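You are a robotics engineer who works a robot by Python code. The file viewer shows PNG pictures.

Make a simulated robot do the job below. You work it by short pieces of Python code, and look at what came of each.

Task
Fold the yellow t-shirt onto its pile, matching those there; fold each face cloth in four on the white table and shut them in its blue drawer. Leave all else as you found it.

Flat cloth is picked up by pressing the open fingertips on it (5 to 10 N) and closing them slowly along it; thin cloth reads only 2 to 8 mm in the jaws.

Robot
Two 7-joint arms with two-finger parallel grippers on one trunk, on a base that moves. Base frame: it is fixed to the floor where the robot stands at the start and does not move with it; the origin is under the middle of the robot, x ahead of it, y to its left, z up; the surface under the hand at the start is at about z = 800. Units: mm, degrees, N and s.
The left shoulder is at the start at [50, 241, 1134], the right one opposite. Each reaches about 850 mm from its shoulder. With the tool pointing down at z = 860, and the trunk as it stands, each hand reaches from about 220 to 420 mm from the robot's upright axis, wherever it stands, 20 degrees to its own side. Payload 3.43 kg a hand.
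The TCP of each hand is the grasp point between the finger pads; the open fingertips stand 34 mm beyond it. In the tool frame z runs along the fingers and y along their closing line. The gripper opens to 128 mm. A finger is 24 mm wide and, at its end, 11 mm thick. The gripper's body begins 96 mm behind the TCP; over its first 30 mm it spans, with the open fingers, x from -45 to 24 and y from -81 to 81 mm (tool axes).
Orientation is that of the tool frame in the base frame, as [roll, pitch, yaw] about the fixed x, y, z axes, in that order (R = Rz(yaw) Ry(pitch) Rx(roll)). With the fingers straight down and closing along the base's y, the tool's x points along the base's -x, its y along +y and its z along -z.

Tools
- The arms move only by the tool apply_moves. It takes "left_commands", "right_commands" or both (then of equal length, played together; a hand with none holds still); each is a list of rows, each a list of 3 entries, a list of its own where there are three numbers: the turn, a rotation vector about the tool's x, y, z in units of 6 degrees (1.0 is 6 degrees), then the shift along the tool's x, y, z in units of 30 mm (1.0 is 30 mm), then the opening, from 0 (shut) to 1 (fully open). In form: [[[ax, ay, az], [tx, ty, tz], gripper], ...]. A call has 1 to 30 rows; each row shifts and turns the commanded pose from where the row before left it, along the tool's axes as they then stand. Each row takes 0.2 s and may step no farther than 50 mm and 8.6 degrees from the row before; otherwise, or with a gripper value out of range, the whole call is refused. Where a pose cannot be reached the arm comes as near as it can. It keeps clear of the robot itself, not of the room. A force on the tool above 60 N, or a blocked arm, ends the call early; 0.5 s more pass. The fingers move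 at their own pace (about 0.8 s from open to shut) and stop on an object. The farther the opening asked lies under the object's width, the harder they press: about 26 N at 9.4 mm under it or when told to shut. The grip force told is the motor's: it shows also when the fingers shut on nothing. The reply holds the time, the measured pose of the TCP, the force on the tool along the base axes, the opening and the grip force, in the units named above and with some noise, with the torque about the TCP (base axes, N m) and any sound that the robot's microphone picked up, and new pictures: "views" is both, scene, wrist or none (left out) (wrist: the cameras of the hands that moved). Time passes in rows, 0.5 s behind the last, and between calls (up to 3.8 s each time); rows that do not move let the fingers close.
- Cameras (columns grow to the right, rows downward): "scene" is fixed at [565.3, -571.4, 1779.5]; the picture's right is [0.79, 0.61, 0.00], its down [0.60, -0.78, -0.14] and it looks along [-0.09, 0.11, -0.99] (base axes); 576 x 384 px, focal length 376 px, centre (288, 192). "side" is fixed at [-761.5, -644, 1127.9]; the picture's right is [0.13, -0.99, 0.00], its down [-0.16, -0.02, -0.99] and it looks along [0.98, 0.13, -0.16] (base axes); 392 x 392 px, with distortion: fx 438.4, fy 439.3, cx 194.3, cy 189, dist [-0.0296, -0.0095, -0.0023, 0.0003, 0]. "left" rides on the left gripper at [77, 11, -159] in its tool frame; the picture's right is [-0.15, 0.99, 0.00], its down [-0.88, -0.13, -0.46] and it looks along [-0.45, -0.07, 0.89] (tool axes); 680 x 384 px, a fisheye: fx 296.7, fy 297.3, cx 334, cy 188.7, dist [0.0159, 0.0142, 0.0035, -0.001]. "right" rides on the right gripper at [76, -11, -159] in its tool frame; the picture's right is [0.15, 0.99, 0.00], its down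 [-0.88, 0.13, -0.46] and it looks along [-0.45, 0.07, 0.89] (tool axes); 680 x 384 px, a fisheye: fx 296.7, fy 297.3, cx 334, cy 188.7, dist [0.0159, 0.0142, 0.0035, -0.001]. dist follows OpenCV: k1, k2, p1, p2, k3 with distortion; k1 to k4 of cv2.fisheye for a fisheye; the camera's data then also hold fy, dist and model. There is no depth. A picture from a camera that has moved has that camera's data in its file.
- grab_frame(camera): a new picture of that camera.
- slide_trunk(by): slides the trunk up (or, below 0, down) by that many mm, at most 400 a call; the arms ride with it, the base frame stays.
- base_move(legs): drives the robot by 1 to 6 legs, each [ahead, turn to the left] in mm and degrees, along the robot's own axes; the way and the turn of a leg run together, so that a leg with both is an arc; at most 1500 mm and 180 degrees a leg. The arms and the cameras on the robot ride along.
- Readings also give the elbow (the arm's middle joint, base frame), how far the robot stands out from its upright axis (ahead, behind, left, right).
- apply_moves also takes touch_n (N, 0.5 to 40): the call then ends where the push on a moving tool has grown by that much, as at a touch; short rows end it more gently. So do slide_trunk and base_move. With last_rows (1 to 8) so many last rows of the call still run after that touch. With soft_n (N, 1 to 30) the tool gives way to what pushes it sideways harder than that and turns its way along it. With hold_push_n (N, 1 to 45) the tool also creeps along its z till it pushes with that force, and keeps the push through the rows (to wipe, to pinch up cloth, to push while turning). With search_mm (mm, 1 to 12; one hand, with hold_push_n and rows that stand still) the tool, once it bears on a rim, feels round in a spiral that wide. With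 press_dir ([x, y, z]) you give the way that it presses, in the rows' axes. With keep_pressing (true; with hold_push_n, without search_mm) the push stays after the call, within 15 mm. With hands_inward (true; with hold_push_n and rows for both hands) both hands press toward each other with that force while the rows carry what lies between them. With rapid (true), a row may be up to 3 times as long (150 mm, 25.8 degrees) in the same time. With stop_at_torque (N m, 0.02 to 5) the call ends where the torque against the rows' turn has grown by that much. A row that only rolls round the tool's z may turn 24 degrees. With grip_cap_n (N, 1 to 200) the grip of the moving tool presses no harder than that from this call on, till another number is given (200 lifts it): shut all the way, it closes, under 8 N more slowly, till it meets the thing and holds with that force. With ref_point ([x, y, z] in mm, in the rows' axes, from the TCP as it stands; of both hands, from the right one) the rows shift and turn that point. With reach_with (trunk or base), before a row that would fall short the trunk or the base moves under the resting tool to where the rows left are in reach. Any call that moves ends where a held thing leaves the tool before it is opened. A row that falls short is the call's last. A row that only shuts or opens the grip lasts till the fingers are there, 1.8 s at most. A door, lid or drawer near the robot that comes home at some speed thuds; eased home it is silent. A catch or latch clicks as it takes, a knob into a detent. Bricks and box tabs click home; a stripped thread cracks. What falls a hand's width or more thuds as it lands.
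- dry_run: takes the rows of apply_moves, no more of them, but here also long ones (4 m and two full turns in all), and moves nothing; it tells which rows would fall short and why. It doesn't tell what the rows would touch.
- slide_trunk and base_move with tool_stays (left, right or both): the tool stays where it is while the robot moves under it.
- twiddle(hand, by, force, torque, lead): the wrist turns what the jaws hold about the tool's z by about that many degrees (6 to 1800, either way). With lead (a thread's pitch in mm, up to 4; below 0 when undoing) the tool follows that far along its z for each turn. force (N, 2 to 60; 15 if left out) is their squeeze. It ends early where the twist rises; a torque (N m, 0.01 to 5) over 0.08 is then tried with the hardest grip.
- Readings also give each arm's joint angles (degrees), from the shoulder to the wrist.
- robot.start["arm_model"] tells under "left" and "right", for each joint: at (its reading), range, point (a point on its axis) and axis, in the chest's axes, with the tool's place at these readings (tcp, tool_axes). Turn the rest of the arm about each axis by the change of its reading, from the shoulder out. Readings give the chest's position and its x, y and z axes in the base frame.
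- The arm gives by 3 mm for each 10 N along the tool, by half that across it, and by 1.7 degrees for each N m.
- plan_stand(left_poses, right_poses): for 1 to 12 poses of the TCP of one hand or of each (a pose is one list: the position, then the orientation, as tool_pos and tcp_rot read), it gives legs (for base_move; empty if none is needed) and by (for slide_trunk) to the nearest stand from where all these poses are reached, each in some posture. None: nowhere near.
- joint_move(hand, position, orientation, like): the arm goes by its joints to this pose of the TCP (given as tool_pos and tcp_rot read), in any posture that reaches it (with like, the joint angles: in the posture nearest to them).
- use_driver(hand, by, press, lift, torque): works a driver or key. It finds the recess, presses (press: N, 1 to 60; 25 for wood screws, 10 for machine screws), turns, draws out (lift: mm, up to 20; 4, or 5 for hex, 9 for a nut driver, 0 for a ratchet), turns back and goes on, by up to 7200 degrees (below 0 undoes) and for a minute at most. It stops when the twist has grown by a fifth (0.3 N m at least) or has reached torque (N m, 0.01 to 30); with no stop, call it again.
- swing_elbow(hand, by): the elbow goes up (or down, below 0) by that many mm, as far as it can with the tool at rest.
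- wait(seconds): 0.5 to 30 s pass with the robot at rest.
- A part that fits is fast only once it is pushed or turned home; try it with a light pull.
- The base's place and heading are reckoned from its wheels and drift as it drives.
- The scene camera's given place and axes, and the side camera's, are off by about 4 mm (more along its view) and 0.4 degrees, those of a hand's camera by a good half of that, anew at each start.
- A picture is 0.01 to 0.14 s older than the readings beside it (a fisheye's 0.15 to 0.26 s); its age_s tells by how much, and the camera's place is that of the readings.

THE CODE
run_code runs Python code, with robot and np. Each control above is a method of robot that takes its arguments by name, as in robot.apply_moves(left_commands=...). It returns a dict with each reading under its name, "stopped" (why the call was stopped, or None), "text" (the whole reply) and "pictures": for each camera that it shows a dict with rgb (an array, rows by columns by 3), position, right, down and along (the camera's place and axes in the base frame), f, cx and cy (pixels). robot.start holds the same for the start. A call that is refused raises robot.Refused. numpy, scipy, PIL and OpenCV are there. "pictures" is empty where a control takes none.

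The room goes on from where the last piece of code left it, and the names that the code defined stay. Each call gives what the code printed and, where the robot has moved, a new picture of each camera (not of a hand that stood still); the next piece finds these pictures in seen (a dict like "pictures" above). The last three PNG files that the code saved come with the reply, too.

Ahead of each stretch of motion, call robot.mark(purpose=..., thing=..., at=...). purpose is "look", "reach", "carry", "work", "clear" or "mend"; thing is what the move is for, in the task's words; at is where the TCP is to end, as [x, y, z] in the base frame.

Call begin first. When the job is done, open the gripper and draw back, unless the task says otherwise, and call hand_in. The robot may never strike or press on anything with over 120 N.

Request:
begin()

```text
The code runs in /workdir/runs/start0.
clock: 0.0
left_tool_pos: [439.2, -36.7, 934.1]
left_tcp_rot: [180.0, 0.0, -179.9]
left_contact_force: [0.0, 0.0, 0.0]
left_ft_torque: [0.0, 0.0, 0.0]
left_width: 128.1
left_grasp_force: 0.0
left_joint angles: [98.3, 5.8, -93.8, 84.2, -81.5, 87.9, -101.9]
left_elbow: [357.0, 253.0, 1178.0]
right_tool_pos: [329.5, -345.6, 934.4]
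right_tcp_rot: [180.0, 0.0, 180.0]
right_contact_force: [0.0, 0.0, 0.0]
right_ft_torque: [0.0, 0.0, 0.0]
right_width: 128.1
right_grasp_force: 0.0
right_joint angles: [-17.5, 109.7, 16.6, 128.6, -76.3, 76.9, -137.1]
right_elbow: [101.0, -531.0, 1234.0]
trunk travel left (down, up): [-306.0, 95.0]
robot x, y, heading: [-0.3, -0.6, 0.1]
stands out: [480.0, 280.0, 310.0, 600.0]
chest position: [-0.0, 0.0, 1134.5]
chest axes: [[1.0, 0.0, 0.0], [0.0, 1.0, 0.0], [0.0, 0.0, 1.0]]
at 0 s; pictures: scene, right, left, side
```

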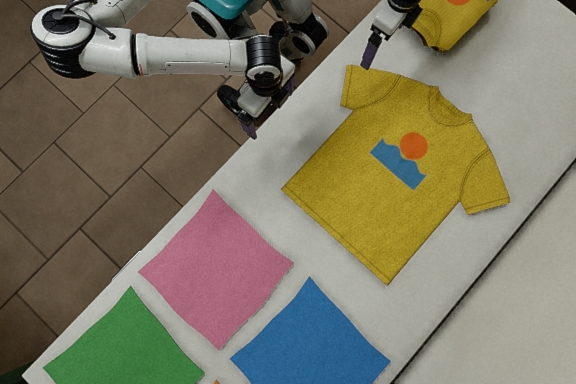

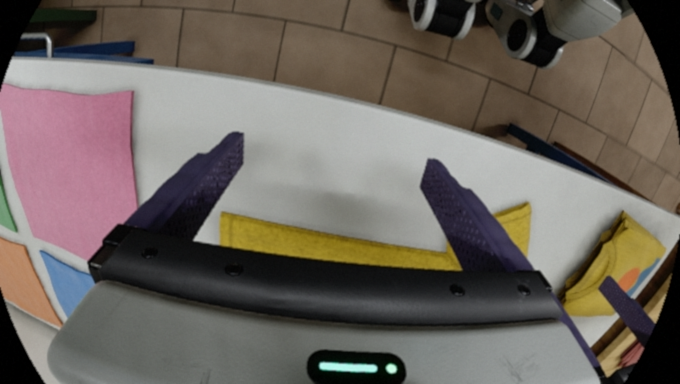

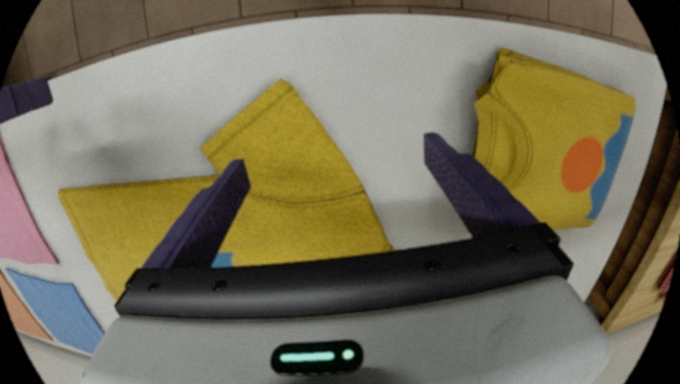

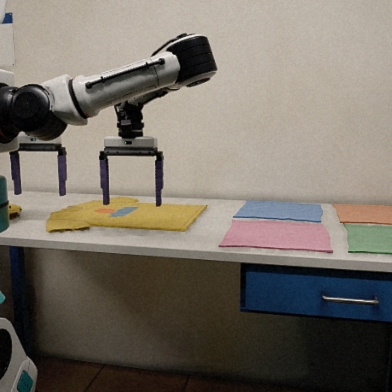

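```python
import numpy as np, cv2
from PIL import Image
print(robot.start.keys())
print(robot.start['text'])
print(robot.start['arm_model'])
for k,p in robot.start['pictures'].items():
    print(k,{a:(b if a!='rgb' else b.shape) for a,b in p.items()})
P=robot.start['pictures']
def save(rgb,name,s=2):
    Image.fromarray(cv2.resize(rgb,None,fx=s,fy=s,interpolation=cv2.INTER_CUBIC)).save(name)
save(P['scene']['rgb'],'scene.png',3)
save(P['side']['rgb'],'side.png',3)
save(P['left']['rgb'],'left.png',2.5)
print([m for m in dir(robot) if not m.startswith('_')])
```

```text
dict_keys(['stopped', 'text', 'clock', 'left_tool_pos', 'left_tcp_rot', 'left_contact_force', 'left_ft_torque', 'left_width', 'left_grasp_force', 'left_joint angles', 'left_elbow', 'right_tool_pos', 'right_tcp_rot', 'right_contact_force', 'right_ft_torque', 'right_width', 'right_grasp_force', 'right_joint angles', 'right_elbow', 'trunk travel left (down, up)', 'robot x, y, heading', 'stands out', 'chest position', 'chest axes', 'pictures', 'arm_model'])
clock: 0.0
left_tool_pos: [439.2, -36.7, 934.1]
left_tcp_rot: [180.0, 0.0, -179.9]
left_contact_force: [0.0, 0.0, 0.0]
left_ft_torque: [0.0, 0.0, 0.0]
left_width: 128.1
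left_grasp_force: 0.0
left_joint angles: [98.3, 5.8, -93.8, 84.2, -81.5, 87.9, -101.9]
left_elbow: [357.0, 253.0, 1178.0]
right_tool_pos: [329.5, -345.6, 934.4]
right_tcp_rot: [180.0, 0.0, 180.0]
right_contact_force: [0.0, 0.0, 0.0]
right_ft_torque: [0.0, 0.0, 0.0]
right_width: 128.1
right_grasp_force: 0.0
right_joint angles: [-17.5, 109.7, 16.6, 128.6, -76.3, 76.9, -137.1]
right_elbow: [101.0, -531.0, 1234.0]
trunk travel left (down, up): [-306.0, 95.0]
robot x, y, heading: [-0.3, -0.6, 0.1]
stands out: [480.0, 280.0, 310.0, 600.0]
chest position: [-0.0, 0.0, 1134.5]
chest axes: [[1.0, 0.0, 0.0], [0.0, 1.0, 0.0], [0.0, 0.0, 1.0]]
{'left': {'at': [98.28, 5.81, -93.77, 84.23, -81.52, 87.92, -101.92], 'range': [[-66.0, 170.0], [-23.0, 147.0], [-147.0, 147.0], [2.0, 144.0], [-164.0, 164.0], [-115.0, 115.0], [-172.0, 172.0]], 'point': [[50.0, 176.7, 0.0], [50.0, 241.1, 0.0], [141.6, 250.6, 13.3], [357.4, 252.7, 43.4], [396.7, 162.8, 42.9], [439.1, -36.6, 35.6], [439.1, -36.6, -19.4]], 'axis': [[0.0, -1.0, 0.0], [-0.1441, 0.0, 0.9896], [-0.9845, -0.1012, -0.1433], [0.1372, 0.0654, -0.9884], [-0.2078, 0.9775, 0.0358], [0.9782, 0.2079, 0.0003], [-0.0004, 0.0005, 1.0]], 'slides': [False, False, False, False, False, False, False], 'tcp': [439.2, -36.7, -200.4], 'tool_axes': [[-1.0, -0.0013, -0.0004], [-0.0013, 1.0, -0.0005], [0.0004, -0.0005, -1.0]]}, 'right': {'at': [-17.53, 109.72, 16.6, 128.63, -76.25, 76.93, -137.13], 'range': [[-66.0, 170.0], [-23.0, 147.0], [-147.0, 147.0], [2.0, 144.0], [-164.0, 164.0], [-115.0, 115.0], [-172.0, 172.0]], 'point': [[50.0, -176.8, 0.0], [50.0, -241.2, 0.0], [59.5, -328.7, 29.9], [101.4, -531.0, 99.1], [183.9, -480.9, 82.0], [329.5, -345.7, 35.9], [329.5, -345.6, -19.1]], 'axis': [[0.0, -1.0, 0.0], [-0.9535, 0.0, 0.3013], [0.1017, -0.9413, 0.3218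], [-0.0006, 0.3234, 0.9463], [0.7137, 0.663, -0.2261], [-0.6805, 0.7327, 0.0003], [-0.0001, 0.0002, -1.0]], 'slides': [False, False, False, False, False, False, False], 'tcp': [329.5, -345.6, -200.1], 'tool_axes': [[-1.0, -0.0003, 0.0001], [-0.0003, 1.0, 0.0002], [-0.0001, 0.0002, -1.0]]}}
scene {'position': array([ 565.3, -571.4, 1779.5]), 'right': array([0.7916, 0.611 , 0.    ]), 'down': array([ 0.6047, -0.7835, -0.1432]), 'along': array([-0.0875,  0.1133, -0.9897]), 'f': 375.9, 'cx': 288.0, 'cy': 192.0, 'age_s': 0.071, 'rgb': (384, 576, 3)}
right {'position': array([ 252.9, -357.5, 1094.3]), 'right': array([-1.467e-01,  9.892e-01,  5.000e-04]), 'down': array([0.8806, 0.1304, 0.4557]), 'along': array([ 0.4507,  0.0674, -0.8902]), 'f': 296.7, 'cx': 334.0, 'cy': 188.7, 'fy': 297.3, 'dist': array([ 0.0159,  0.0142,  0.0035, -0.001 ]), 'model': 'fisheye', 'age_s': 0.207, 'rgb': (384, 680, 3)}
left {'position': array([ 362.7,  -24.9, 1093.2]), 'right': array([1.451e-01, 9.894e-01, 1.000e-04]), 'down': array([ 0.8806, -0.1291,  0.456 ]), 'along': array([ 0.4512, -0.0661, -0.89  ]), 'f': 296.7, 'cx': 334.0, 'cy': 188.7, 'fy': 297.3, 'dist': array([ 0.0159,  0.0142,  0.0035, -0.001 ]), 'model': 'fisheye', 'age_s': 0.186, 'rgb': (384, 680, 3)}
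side {'position': array([-761.5, -644. , 1127.9]), 'right': array([ 0.1284, -0.9917,  0.    ]), 'down': array([-0.1626, -0.0211, -0.9865]), 'along': array([ 0.9783,  0.1267, -0.1639]), 'f': 438.4, 'cx': 194.3, 'cy': 189.0, 'fy': 439.3, 'dist': array([-0.0296, -0.0095, -0.0023,  0.0003,  0.    ]), 'model': 'radial', 'age_s': 0.041, 'rgb': (392, 392, 3)}
['Refused', 'start']
at 0 s; pictures: scene.png, side.png, left.png
```

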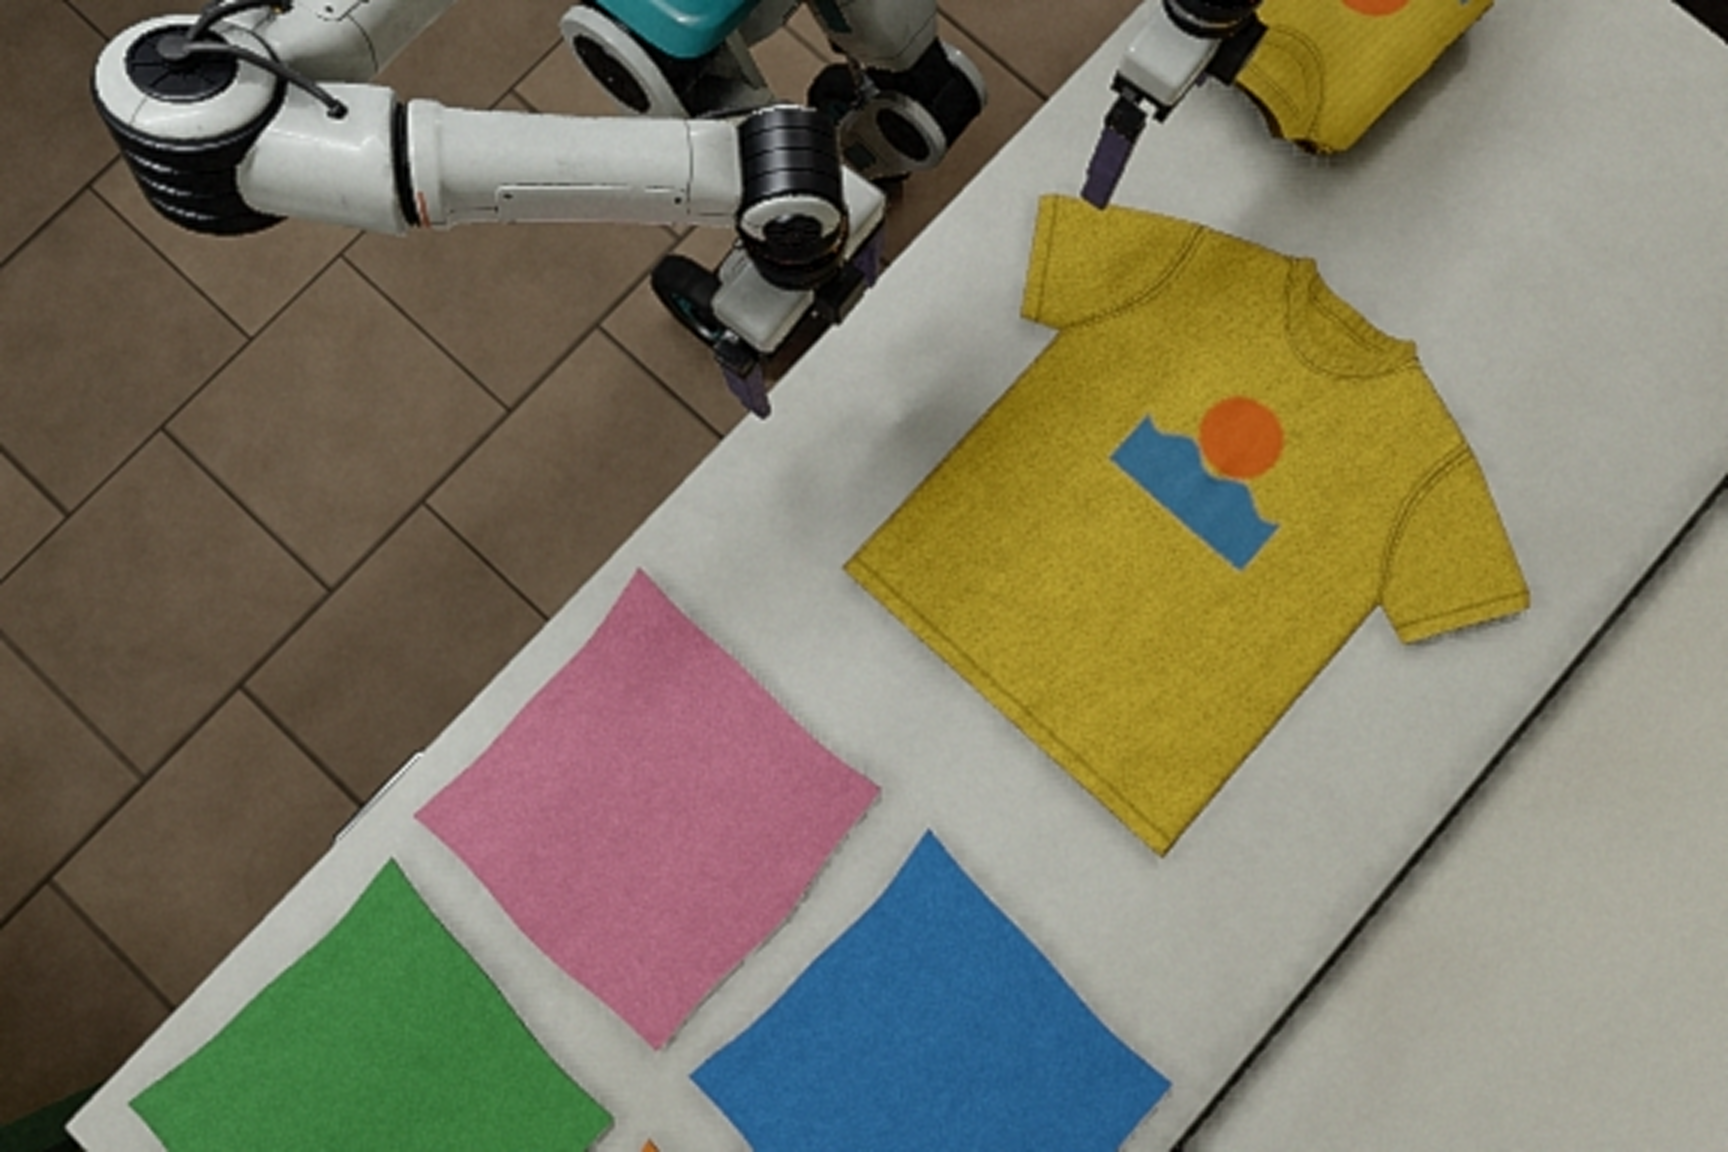

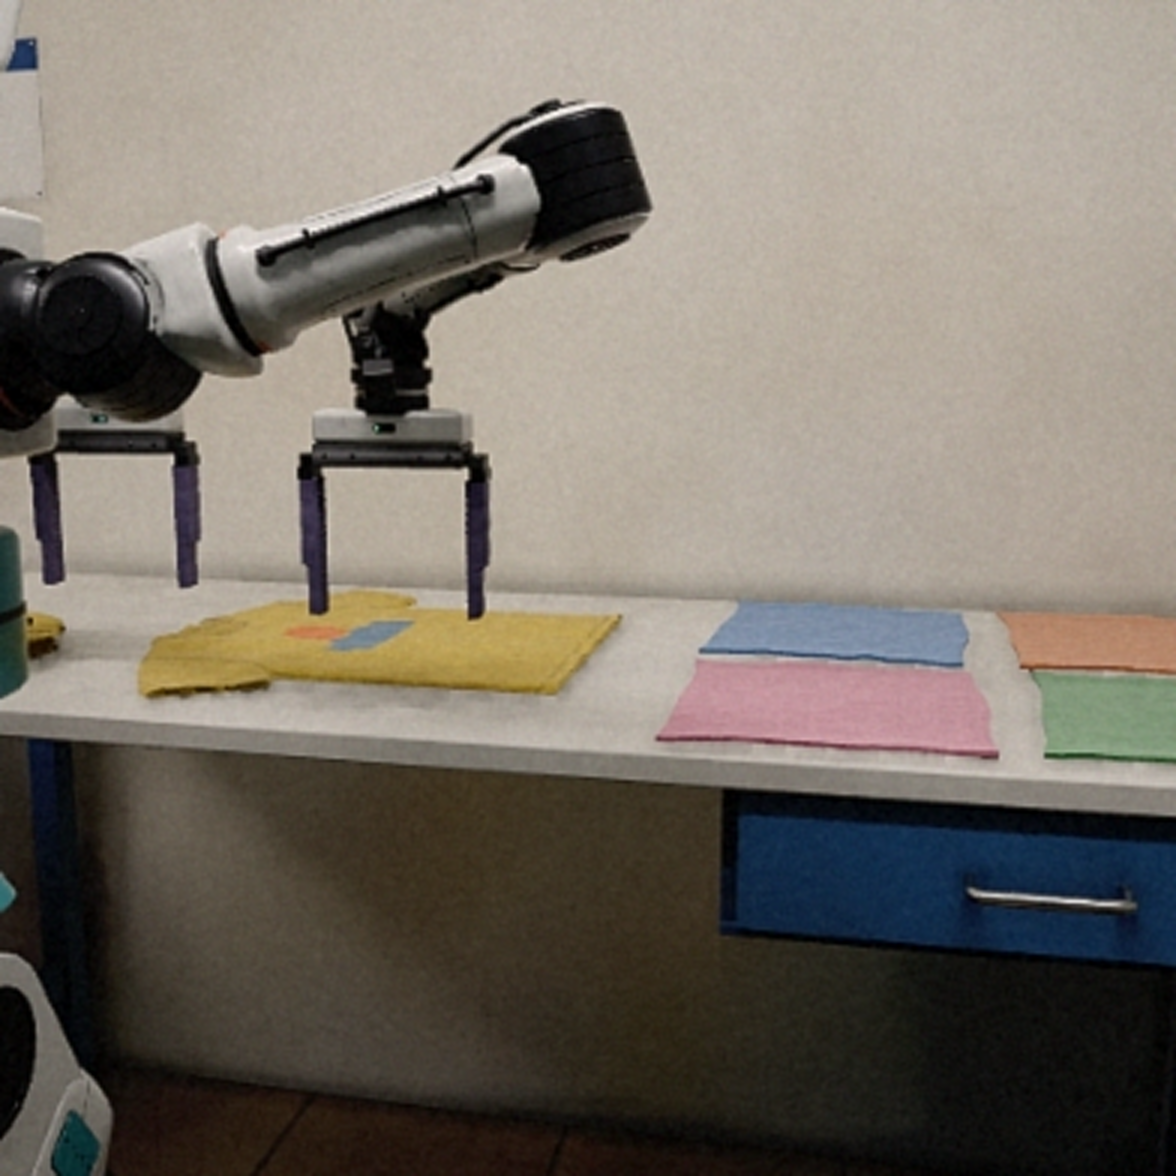

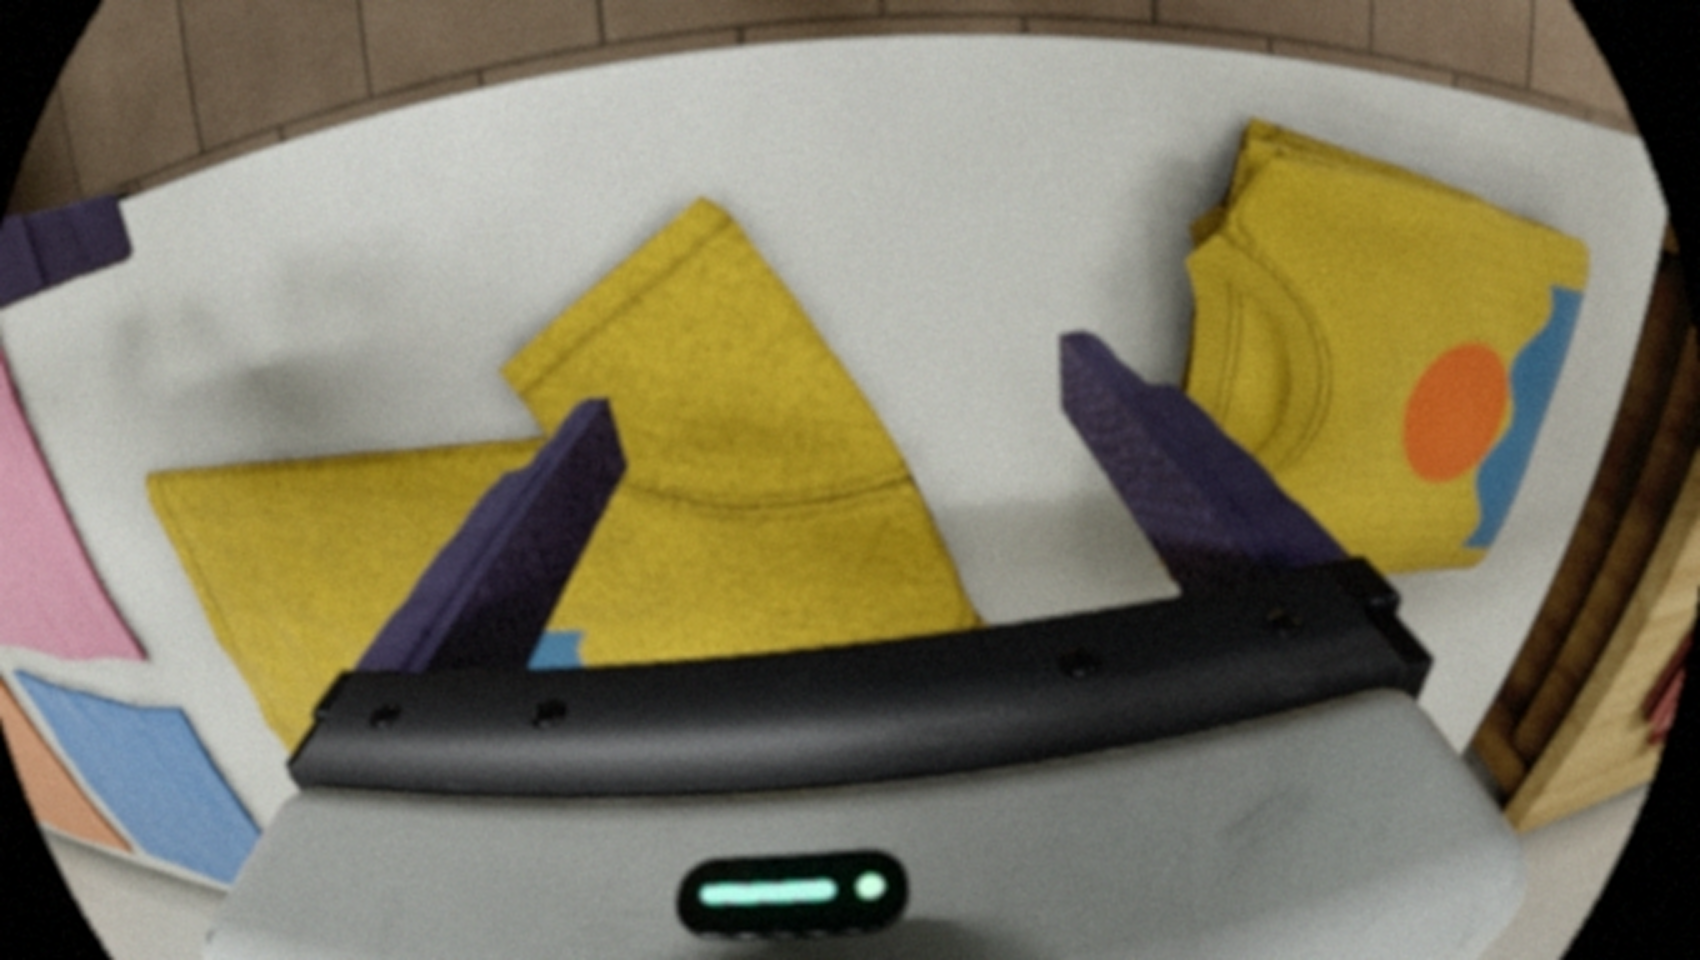

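```python
def proj(p,X):
    X=np.asarray(X,float); d=X-np.asarray(p['position'])
    x=d@np.asarray(p['right']); y=d@np.asarray(p['down']); z=d@np.asarray(p['along'])
    m=p.get('model'); fx=p['f']; fy=p.get('fy',fx)
    if m=='fisheye':
        r=np.hypot(x,y)+1e-9; th=np.arctan2(r,z); k=p['dist']
        td=th*(1+k[0]*th**2+k[1]*th**4+k[2]*th**6+k[3]*th**8)
        u=fx*td*x/r+p['cx']; v=fy*td*y/r+p['cy']
        bad=th>1.35
    else:
        zz=np.where(z>1,z,1)
        a=x/zz;b=y/zz
        if m=='radial':
            k=p['dist']; r2=a*a+b*b; rad=1+k[0]*r2+k[1]*r2**2+k[4]*r2**3
            a,b=a*rad+2*k[2]*a*b+k[3]*(r2+2*a*a), b*rad+k[2]*(r2+2*b*b)+2*k[3]*a*b
        u=fx*a+p['cx']; v=fy*b+p['cy']; bad=z<=1
    return np.stack([np.where(bad,-1e4,u),np.where(bad,-1e4,v)],-1)
def ray(p,u,v):
    fx=p['f']; fy=p.get('fy',fx); m=p.get('model')
    a=(u-p['cx'])/fx; b=(v-p['cy'])/fy
    if m=='fisheye':
        td=np.hypot(a,b)+1e-12; th=td; k=p['dist']
        for _ in range(20): th=td/(1+k[0]*th**2+k[1]*th**4+k[2]*th**6+k[3]*th**8)
        d=np.array([np.sin(th)*a/td,np.sin(th)*b/td,np.cos(th)])
    elif m=='radial':
        K=np.array([[fx,0,p['cx']],[0,fy,p['cy']],[0,0,1]])
        q=cv2.undistortPoints(np.array([[[u,v]]],float),K,np.asarray(p['dist'],float))[0,0]
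        d=np.array([q[0],q[1],1])
    else: d=np.array([a,b,1])
    w=d[0]*np.asarray(p['right'])+d[1]*np.asarray(p['down'])+d[2]*np.asarray(p['along'])
    return w/np.linalg.norm(w)
def hit(p,u,v,z=800):
    d=ray(p,u,v); o=np.asarray(p['position']); return o+d*(z-o[2])/d[2]
def tri(obs):
    A=np.zeros((3,3));b=np.zeros(3)
    for p,u,v in obs:
        d=ray(p,u,v);M=np.eye(3)-np.outer(d,d);A+=M;b+=M@np.asarray(p['position'])
    X=np.linalg.solve(A,b)
    return X,[np.round(proj(p,X)-[u,v],1) for p,u,v in obs]
def ortho(p,xr,yr,z=800,s=1.0,name=None,grid=50,pts=None):
    # picture: up = +x, left = +y
    xs=np.arange(xr[1],xr[0],-1/s); ys=np.arange(yr[1],yr[0],-1/s)
    Y,X=np.meshgrid(ys,xs)
    uv=proj(p,np.stack([X,Y,np.full_like(X,z)],-1)).astype(np.float32)
    im=cv2.remap(p['rgb'],uv[...,0],uv[...,1],cv2.INTER_CUBIC)
    raw=im.copy()
    if grid:
        ov=im.copy()
        for x in range(int(np.ceil(xr[0]/grid)*grid),int(xr[1])+1,grid):
            r=int(round((xr[1]-x)*s)); cv2.line(ov,(0,r),(im.shape[1],r),(255,255,255) if x%100 else (0,0,0),1)
        for y in range(int(np.ceil(yr[0]/grid)*grid),int(yr[1])+1,grid):
            c=int(round((yr[1]-y)*s)); cv2.line(ov,(c,0),(c,im.shape[0]),(255,255,255) if y%100 else (0,0,0),1)
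        im=cv2.addWeighted(im,0.7,ov,0.3,0)
        for x in range(int(np.ceil(xr[0]/grid)*grid),int(xr[1])+1,grid):
            r=int(round((xr[1]-x)*s)); cv2.putText(im,str(x),(2,r-2),0,0.45,(255,0,0),1,cv2.LINE_AA)
        for y in range(int(np.ceil(yr[0]/grid)*grid),int(yr[1])+1,grid):
            c=int(round((yr[1]-y)*s)); cv2.putText(im,str(y),(c+2,12),0,0.45,(255,0,0),1,cv2.LINE_AA)
    if pts is not None:
        for q in pts:
            cv2.circle(im,(int(round((yr[1]-q[1])*s)),int(round((xr[1]-q[0])*s))),4,(255,0,255),1,cv2.LINE_AA)
    if name: Image.fromarray(im).save(name)
    return raw
ortho(P['scene'],(150,1100),(-1350,450),800,1.0,'o_scene.png');
ortho(P['left'],(200,750),(-450,450),800,1.8,'o_left.png');
ortho(P['right'],(100,1100),(-1400,450),800,1.0,'o_right.png');
```

```text
at 0 s; pictures: o_scene.png, o_left.png, o_right.png
```

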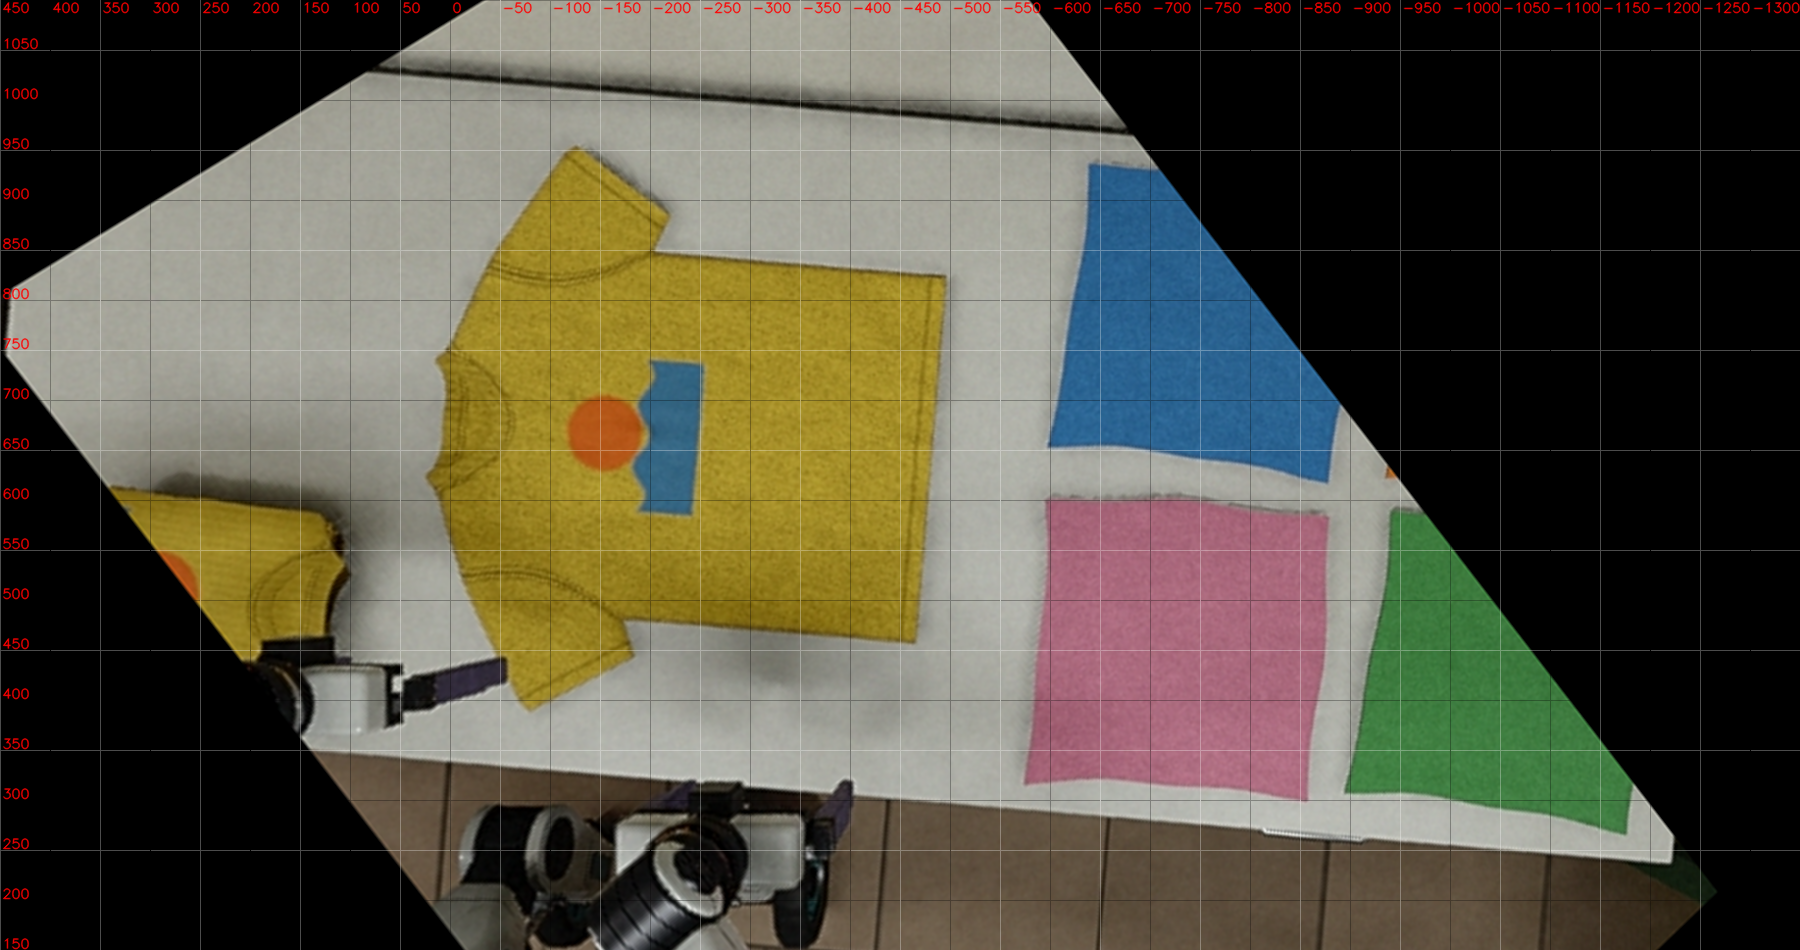

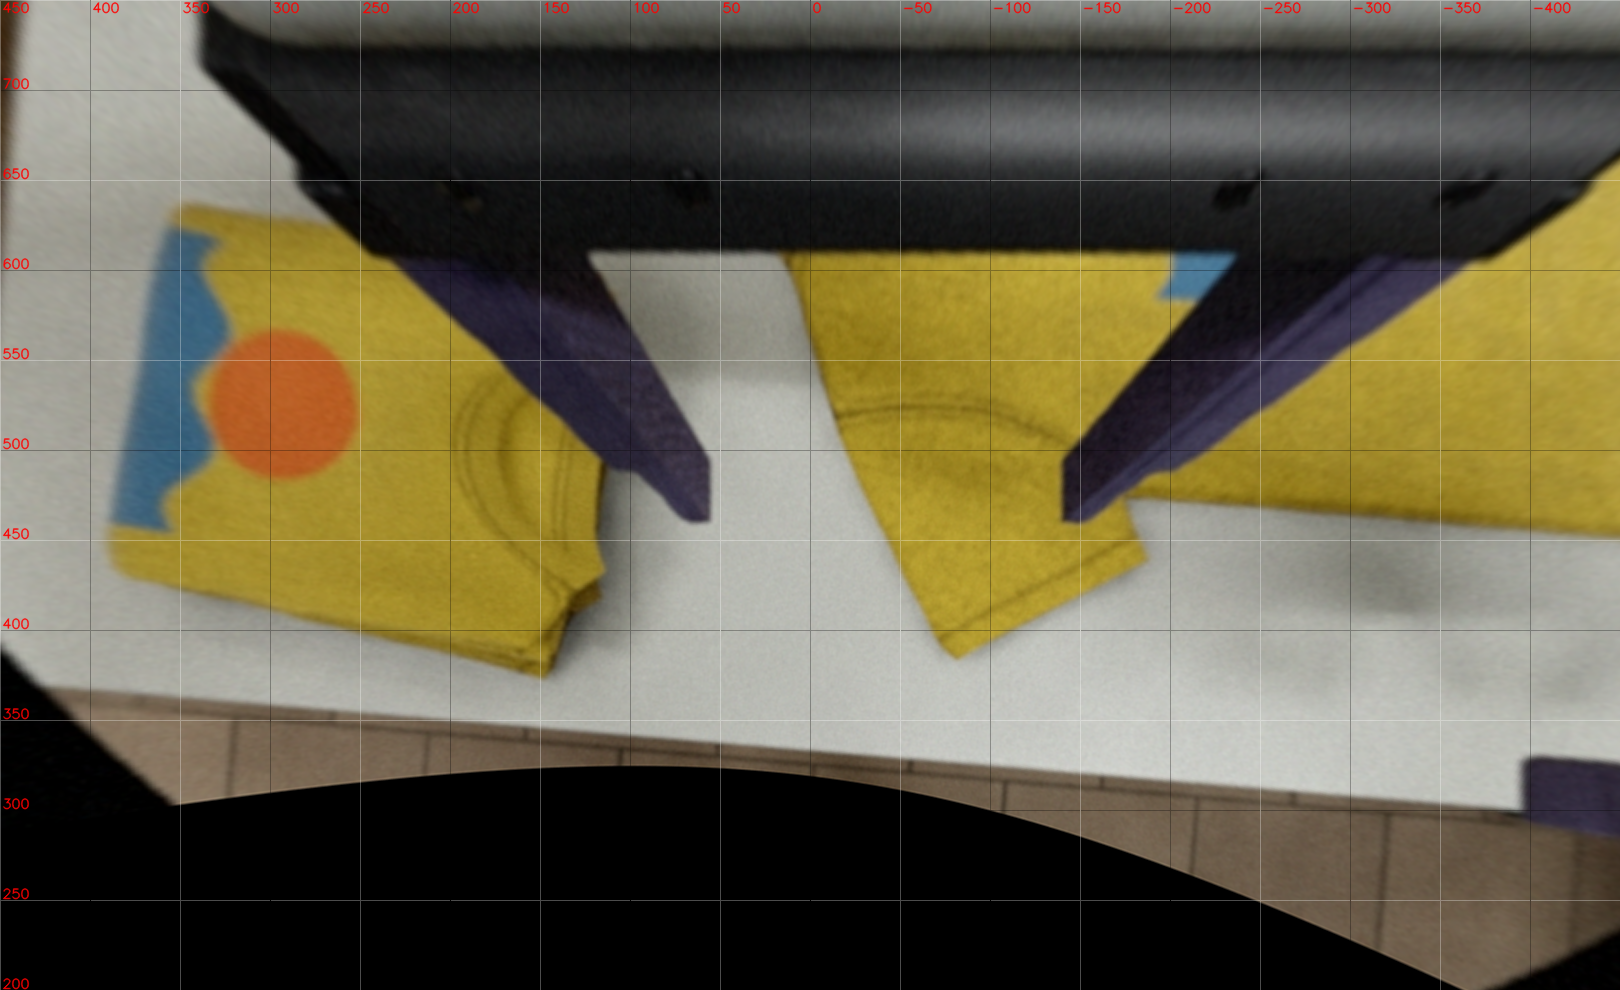

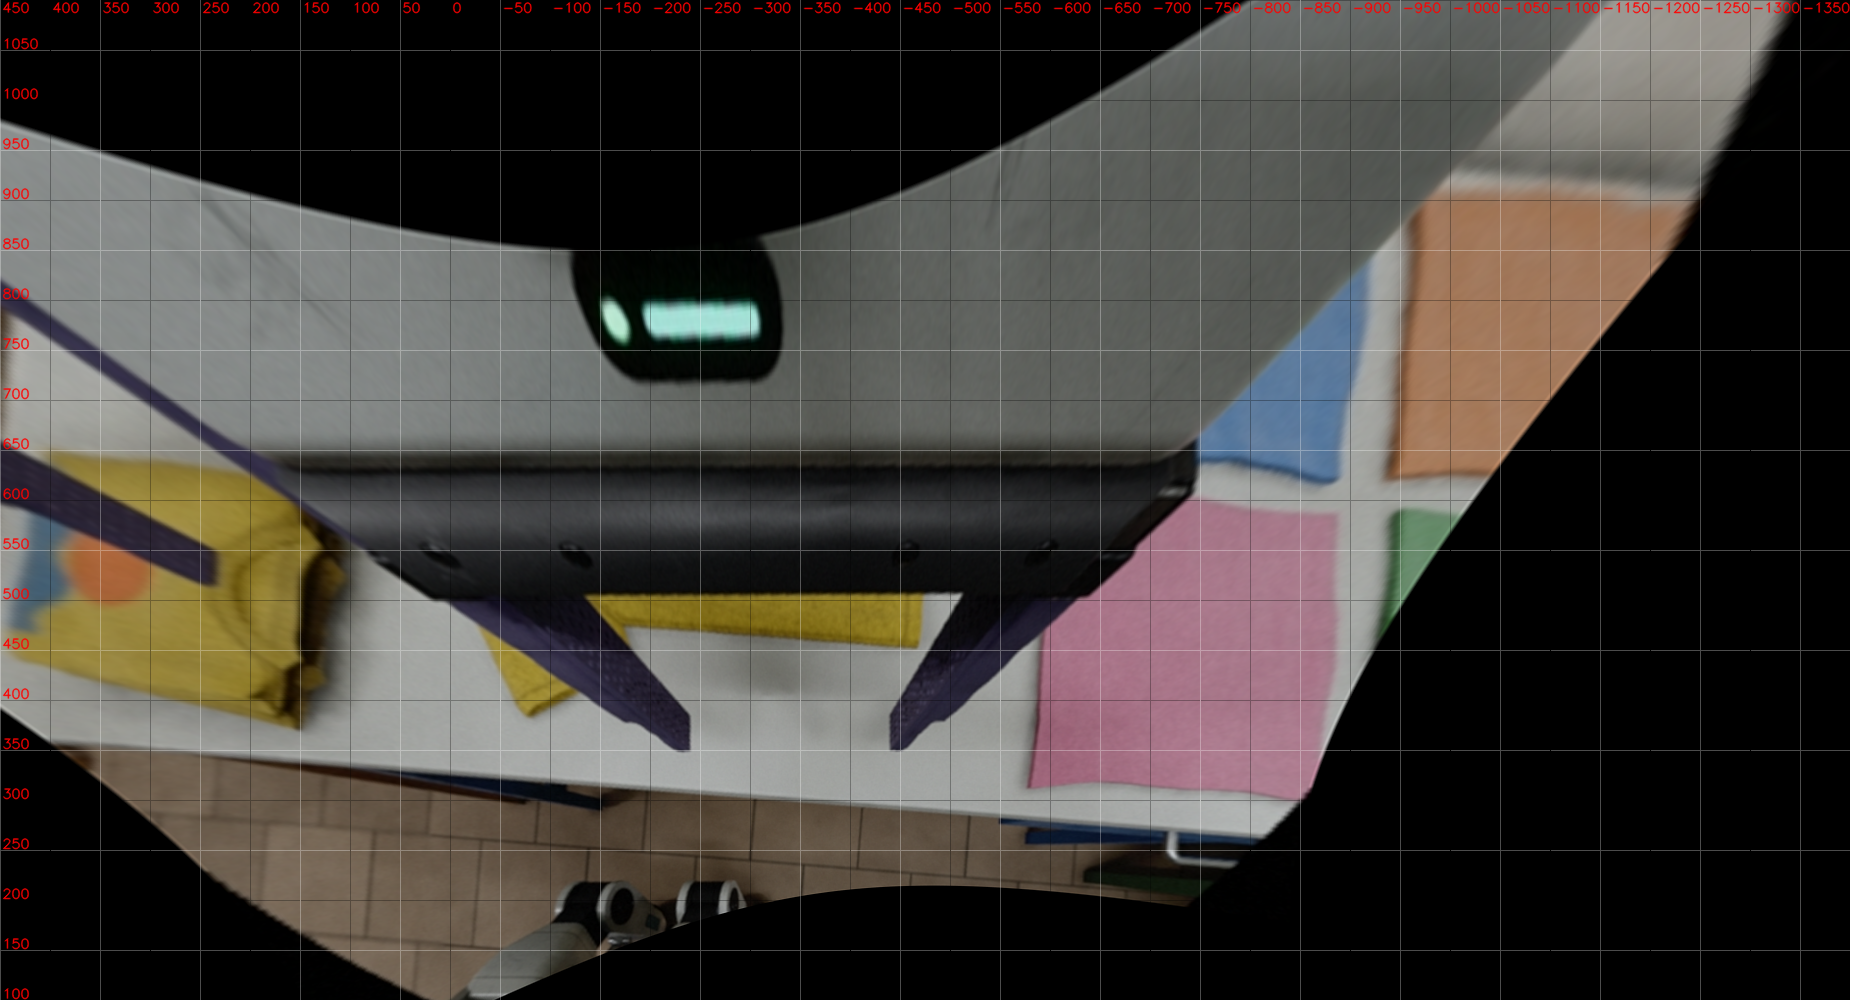

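```python
def grab(cam,n=1):
    ps=[robot.grab_frame(camera=cam)['pictures'][cam] for _ in range(n)]
    p=dict(ps[-1]); p['rgb']=np.clip(np.mean([q['rgb'].astype(float) for q in ps],0),0,255).astype(np.uint8)
    return p
r=robot.grab_frame(camera='left'); print(r.keys(), r['text'])
A0={c:grab(c,8) for c in ['scene','left','right','side']}
def crop(p,box,s,name,gam=1.0):
    im=p['rgb'][box[1]:box[3],box[0]:box[2]]
    im=(255*(im/255.)**gam).astype(np.uint8)
    im=cv2.resize(im,None,fx=s,fy=s,interpolation=cv2.INTER_CUBIC)
    if name: Image.fromarray(im).save(name)
    return im
crop(A0['left'],(450,25,670,250),5,'a.png',0.8)
crop(A0['right'],(540,190,680,340),8,'b.png',0.7)
a=crop(A0['scene'],(390,0,520,80),8,None,0.7); b=crop(A0['side'],(0,180,130,245),8,None,0.7)
Image.fromarray(np.vstack([a,b])).save('c.png')
```

```text
dict_keys(['stopped', 'text', 'taken', 'pictures']) taken
at 0 s; pictures: a.png, b.png, c.png
```

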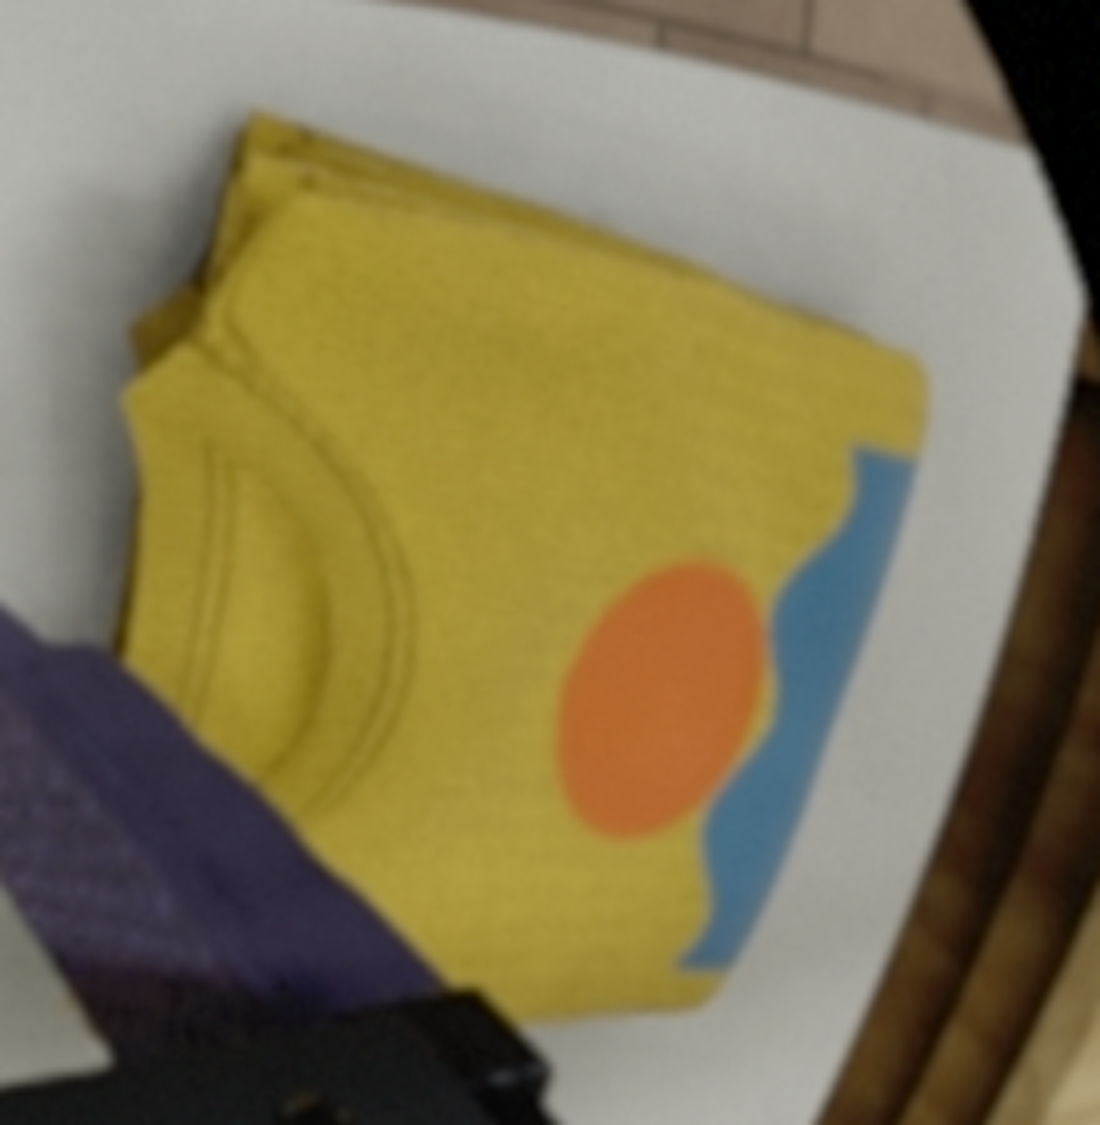

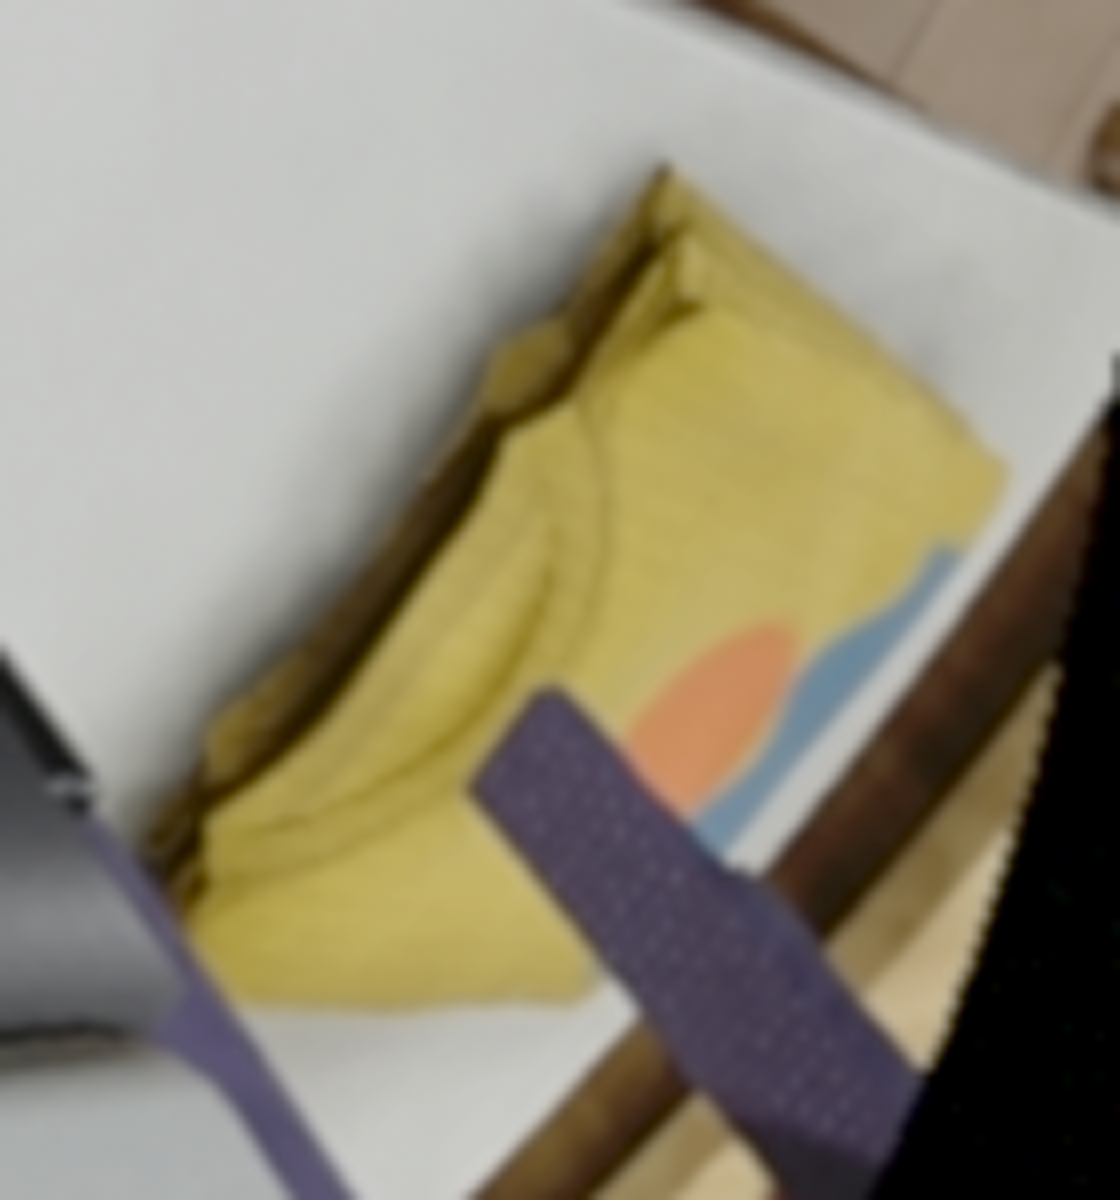

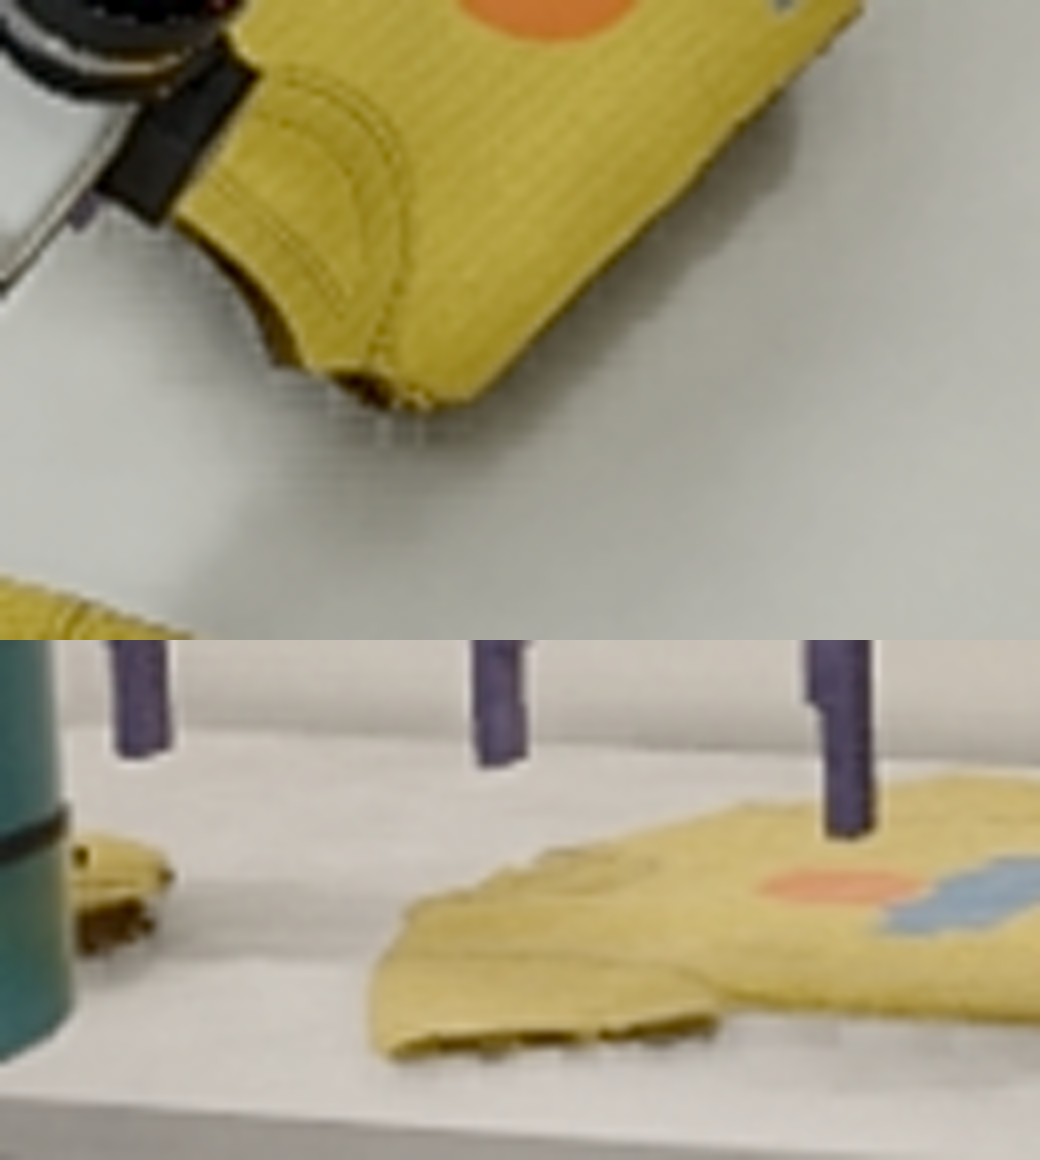

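```python
from scipy.spatial.transform import Rotation as Rot
L,Rr,S,SD=A0['left'],A0['right'],A0['scene'],A0['side']
def orange(p,box):
    im=p['rgb'][box[1]:box[3],box[0]:box[2]].astype(int)
    m=(im[...,0]>140)&(im[...,0]-im[...,1]>55)&(im[...,2]<110)
    v,u=np.nonzero(m); return u.mean()+box[0],v.mean()+box[1],m.sum()
def c2p(box,s,x,y): return box[0]+(x+0.5)/s-0.5, box[1]+(y+0.5)/s-0.5
bl=(450,25);br=(540,190);bs=(390,0)
print('collar near tip',tri([(L,*c2p(bl,5,123,398)),(Rr,*c2p(br,8,505,437))]))
print('collar seam near',tri([(L,*c2p(bl,5,192,342)),(Rr,*c2p(br,8,575,398))]))
print('lower collar near tip',tri([(L,*c2p(bl,5,130,328)),(Rr,*c2p(br,8,492,352))]))
print('low corner',tri([(L,*c2p(bl,5,255,108)),(Rr,*c2p(br,8,668,165))]))
print('top hem corner',tri([(L,*c2p(bl,5,250,155)),(Rr,*c2p(br,8,688,235))]))
print('shoulder',tri([(L,*c2p(bl,5,305,192)),(Rr,*c2p(br,8,705,310))]))
print('blue corner',tri([(L,*c2p(bl,5,853,445)),(Rr,*c2p(br,8,933,543))]))
print('fold corner',tri([(L,*c2p(bl,5,925,365)),(Rr,*c2p(br,8,1008,470))]))
print('collar far tip',tri([(S,*c2p(bs,8,310,368)),(Rr,*c2p(br,8,205,820))]))
print('blue far',tri([(S,*c2p(bs,8,782,12)),(L,*c2p(bl,5,678,965))]))
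print('sleeve near tip',tri([(S,1042/3,196/3),(L,703/2.5,197/2.5),(Rr,528,202),(SD,140/3,695/3)]))
print('hem near',tri([(S,843/3,567/3),(L,148/2.5,475/2.5),(Rr,221,212),(SD,556/3,690/3)]))
print('pink corner',tri([(S,640/3,568/3),(Rr,132,91),(SD,657/3,738/3)]))
ortho(L,(330,680),(60,420),835,3,'a.png');
ortho(S,(330,1000),(-550,400),803,1.8,'b.png');
```

```text
collar near tip (array([425.54614655, 102.41327922, 826.74544491]), [array([ 0.4, -1.6]), array([-0.6,  0.9])])
collar seam near (array([414.62759925, 117.10369326, 828.17186014]), [array([ 0.5, -2.1]), array([-0.8,  1. ])])
lower collar near tip (array([416.75509407, 113.47584109, 806.62078902]), [array([ 0.1, -0.6]), array([-0.2,  0.3])])
low corner (array([370.9509842 , 146.80501064, 803.14323197]), [array([ 0.5, -1.5]), array([-0.7,  0.7])])
top hem corner (array([378.33680211, 134.26097553, 822.603299  ]), [array([ 0.8, -2.8]), array([-1.2,  1.3])])
shoulder (array([387.12930302, 139.6806879 , 832.83576697]), [array([ 0.1, -0.4]), array([-0.2,  0.2])])
blue corner (array([439.65587365, 303.59593211, 840.92158851]), [array([ 0.7, -1.6]), array([-0.8,  0.8])])
fold corner (array([421.78389539, 338.64073509, 834.11509566]), [array([ 0.8, -1.6]), array([-0.9,  0.8])])
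collar far tip (array([535.85659132,  95.83638682, 818.19880442]), [array([ 0. , -0.7]), array([-0.9,  0.1])])
blue far (array([591.28196287, 293.6477749 , 829.74137808]), [array([-0.,  0.]), array([0., 0.])])
sleeve near tip (array([386.20773789, -76.31720718, 800.5602279 ]), [array([-1.3, -1.9]), array([4.1, 0.9]), array([0.3, 1.9]), array([2.3, 0.8])])
hem near (array([ 454.99200666, -463.59484863,  801.29558017]), [array([-1.1, -1.2]), array([-0.1,  1.8]), array([2.4, 1.9]), array([1.1, 0.8])])
pink corner (array([ 315.28348649, -572.53927852,  802.68481531]), [array([-0.9, -1.3]), array([3.2, 2.6]), array([ 1.8, -0.3])])
at 0 s; pictures: a.png, b.png
```

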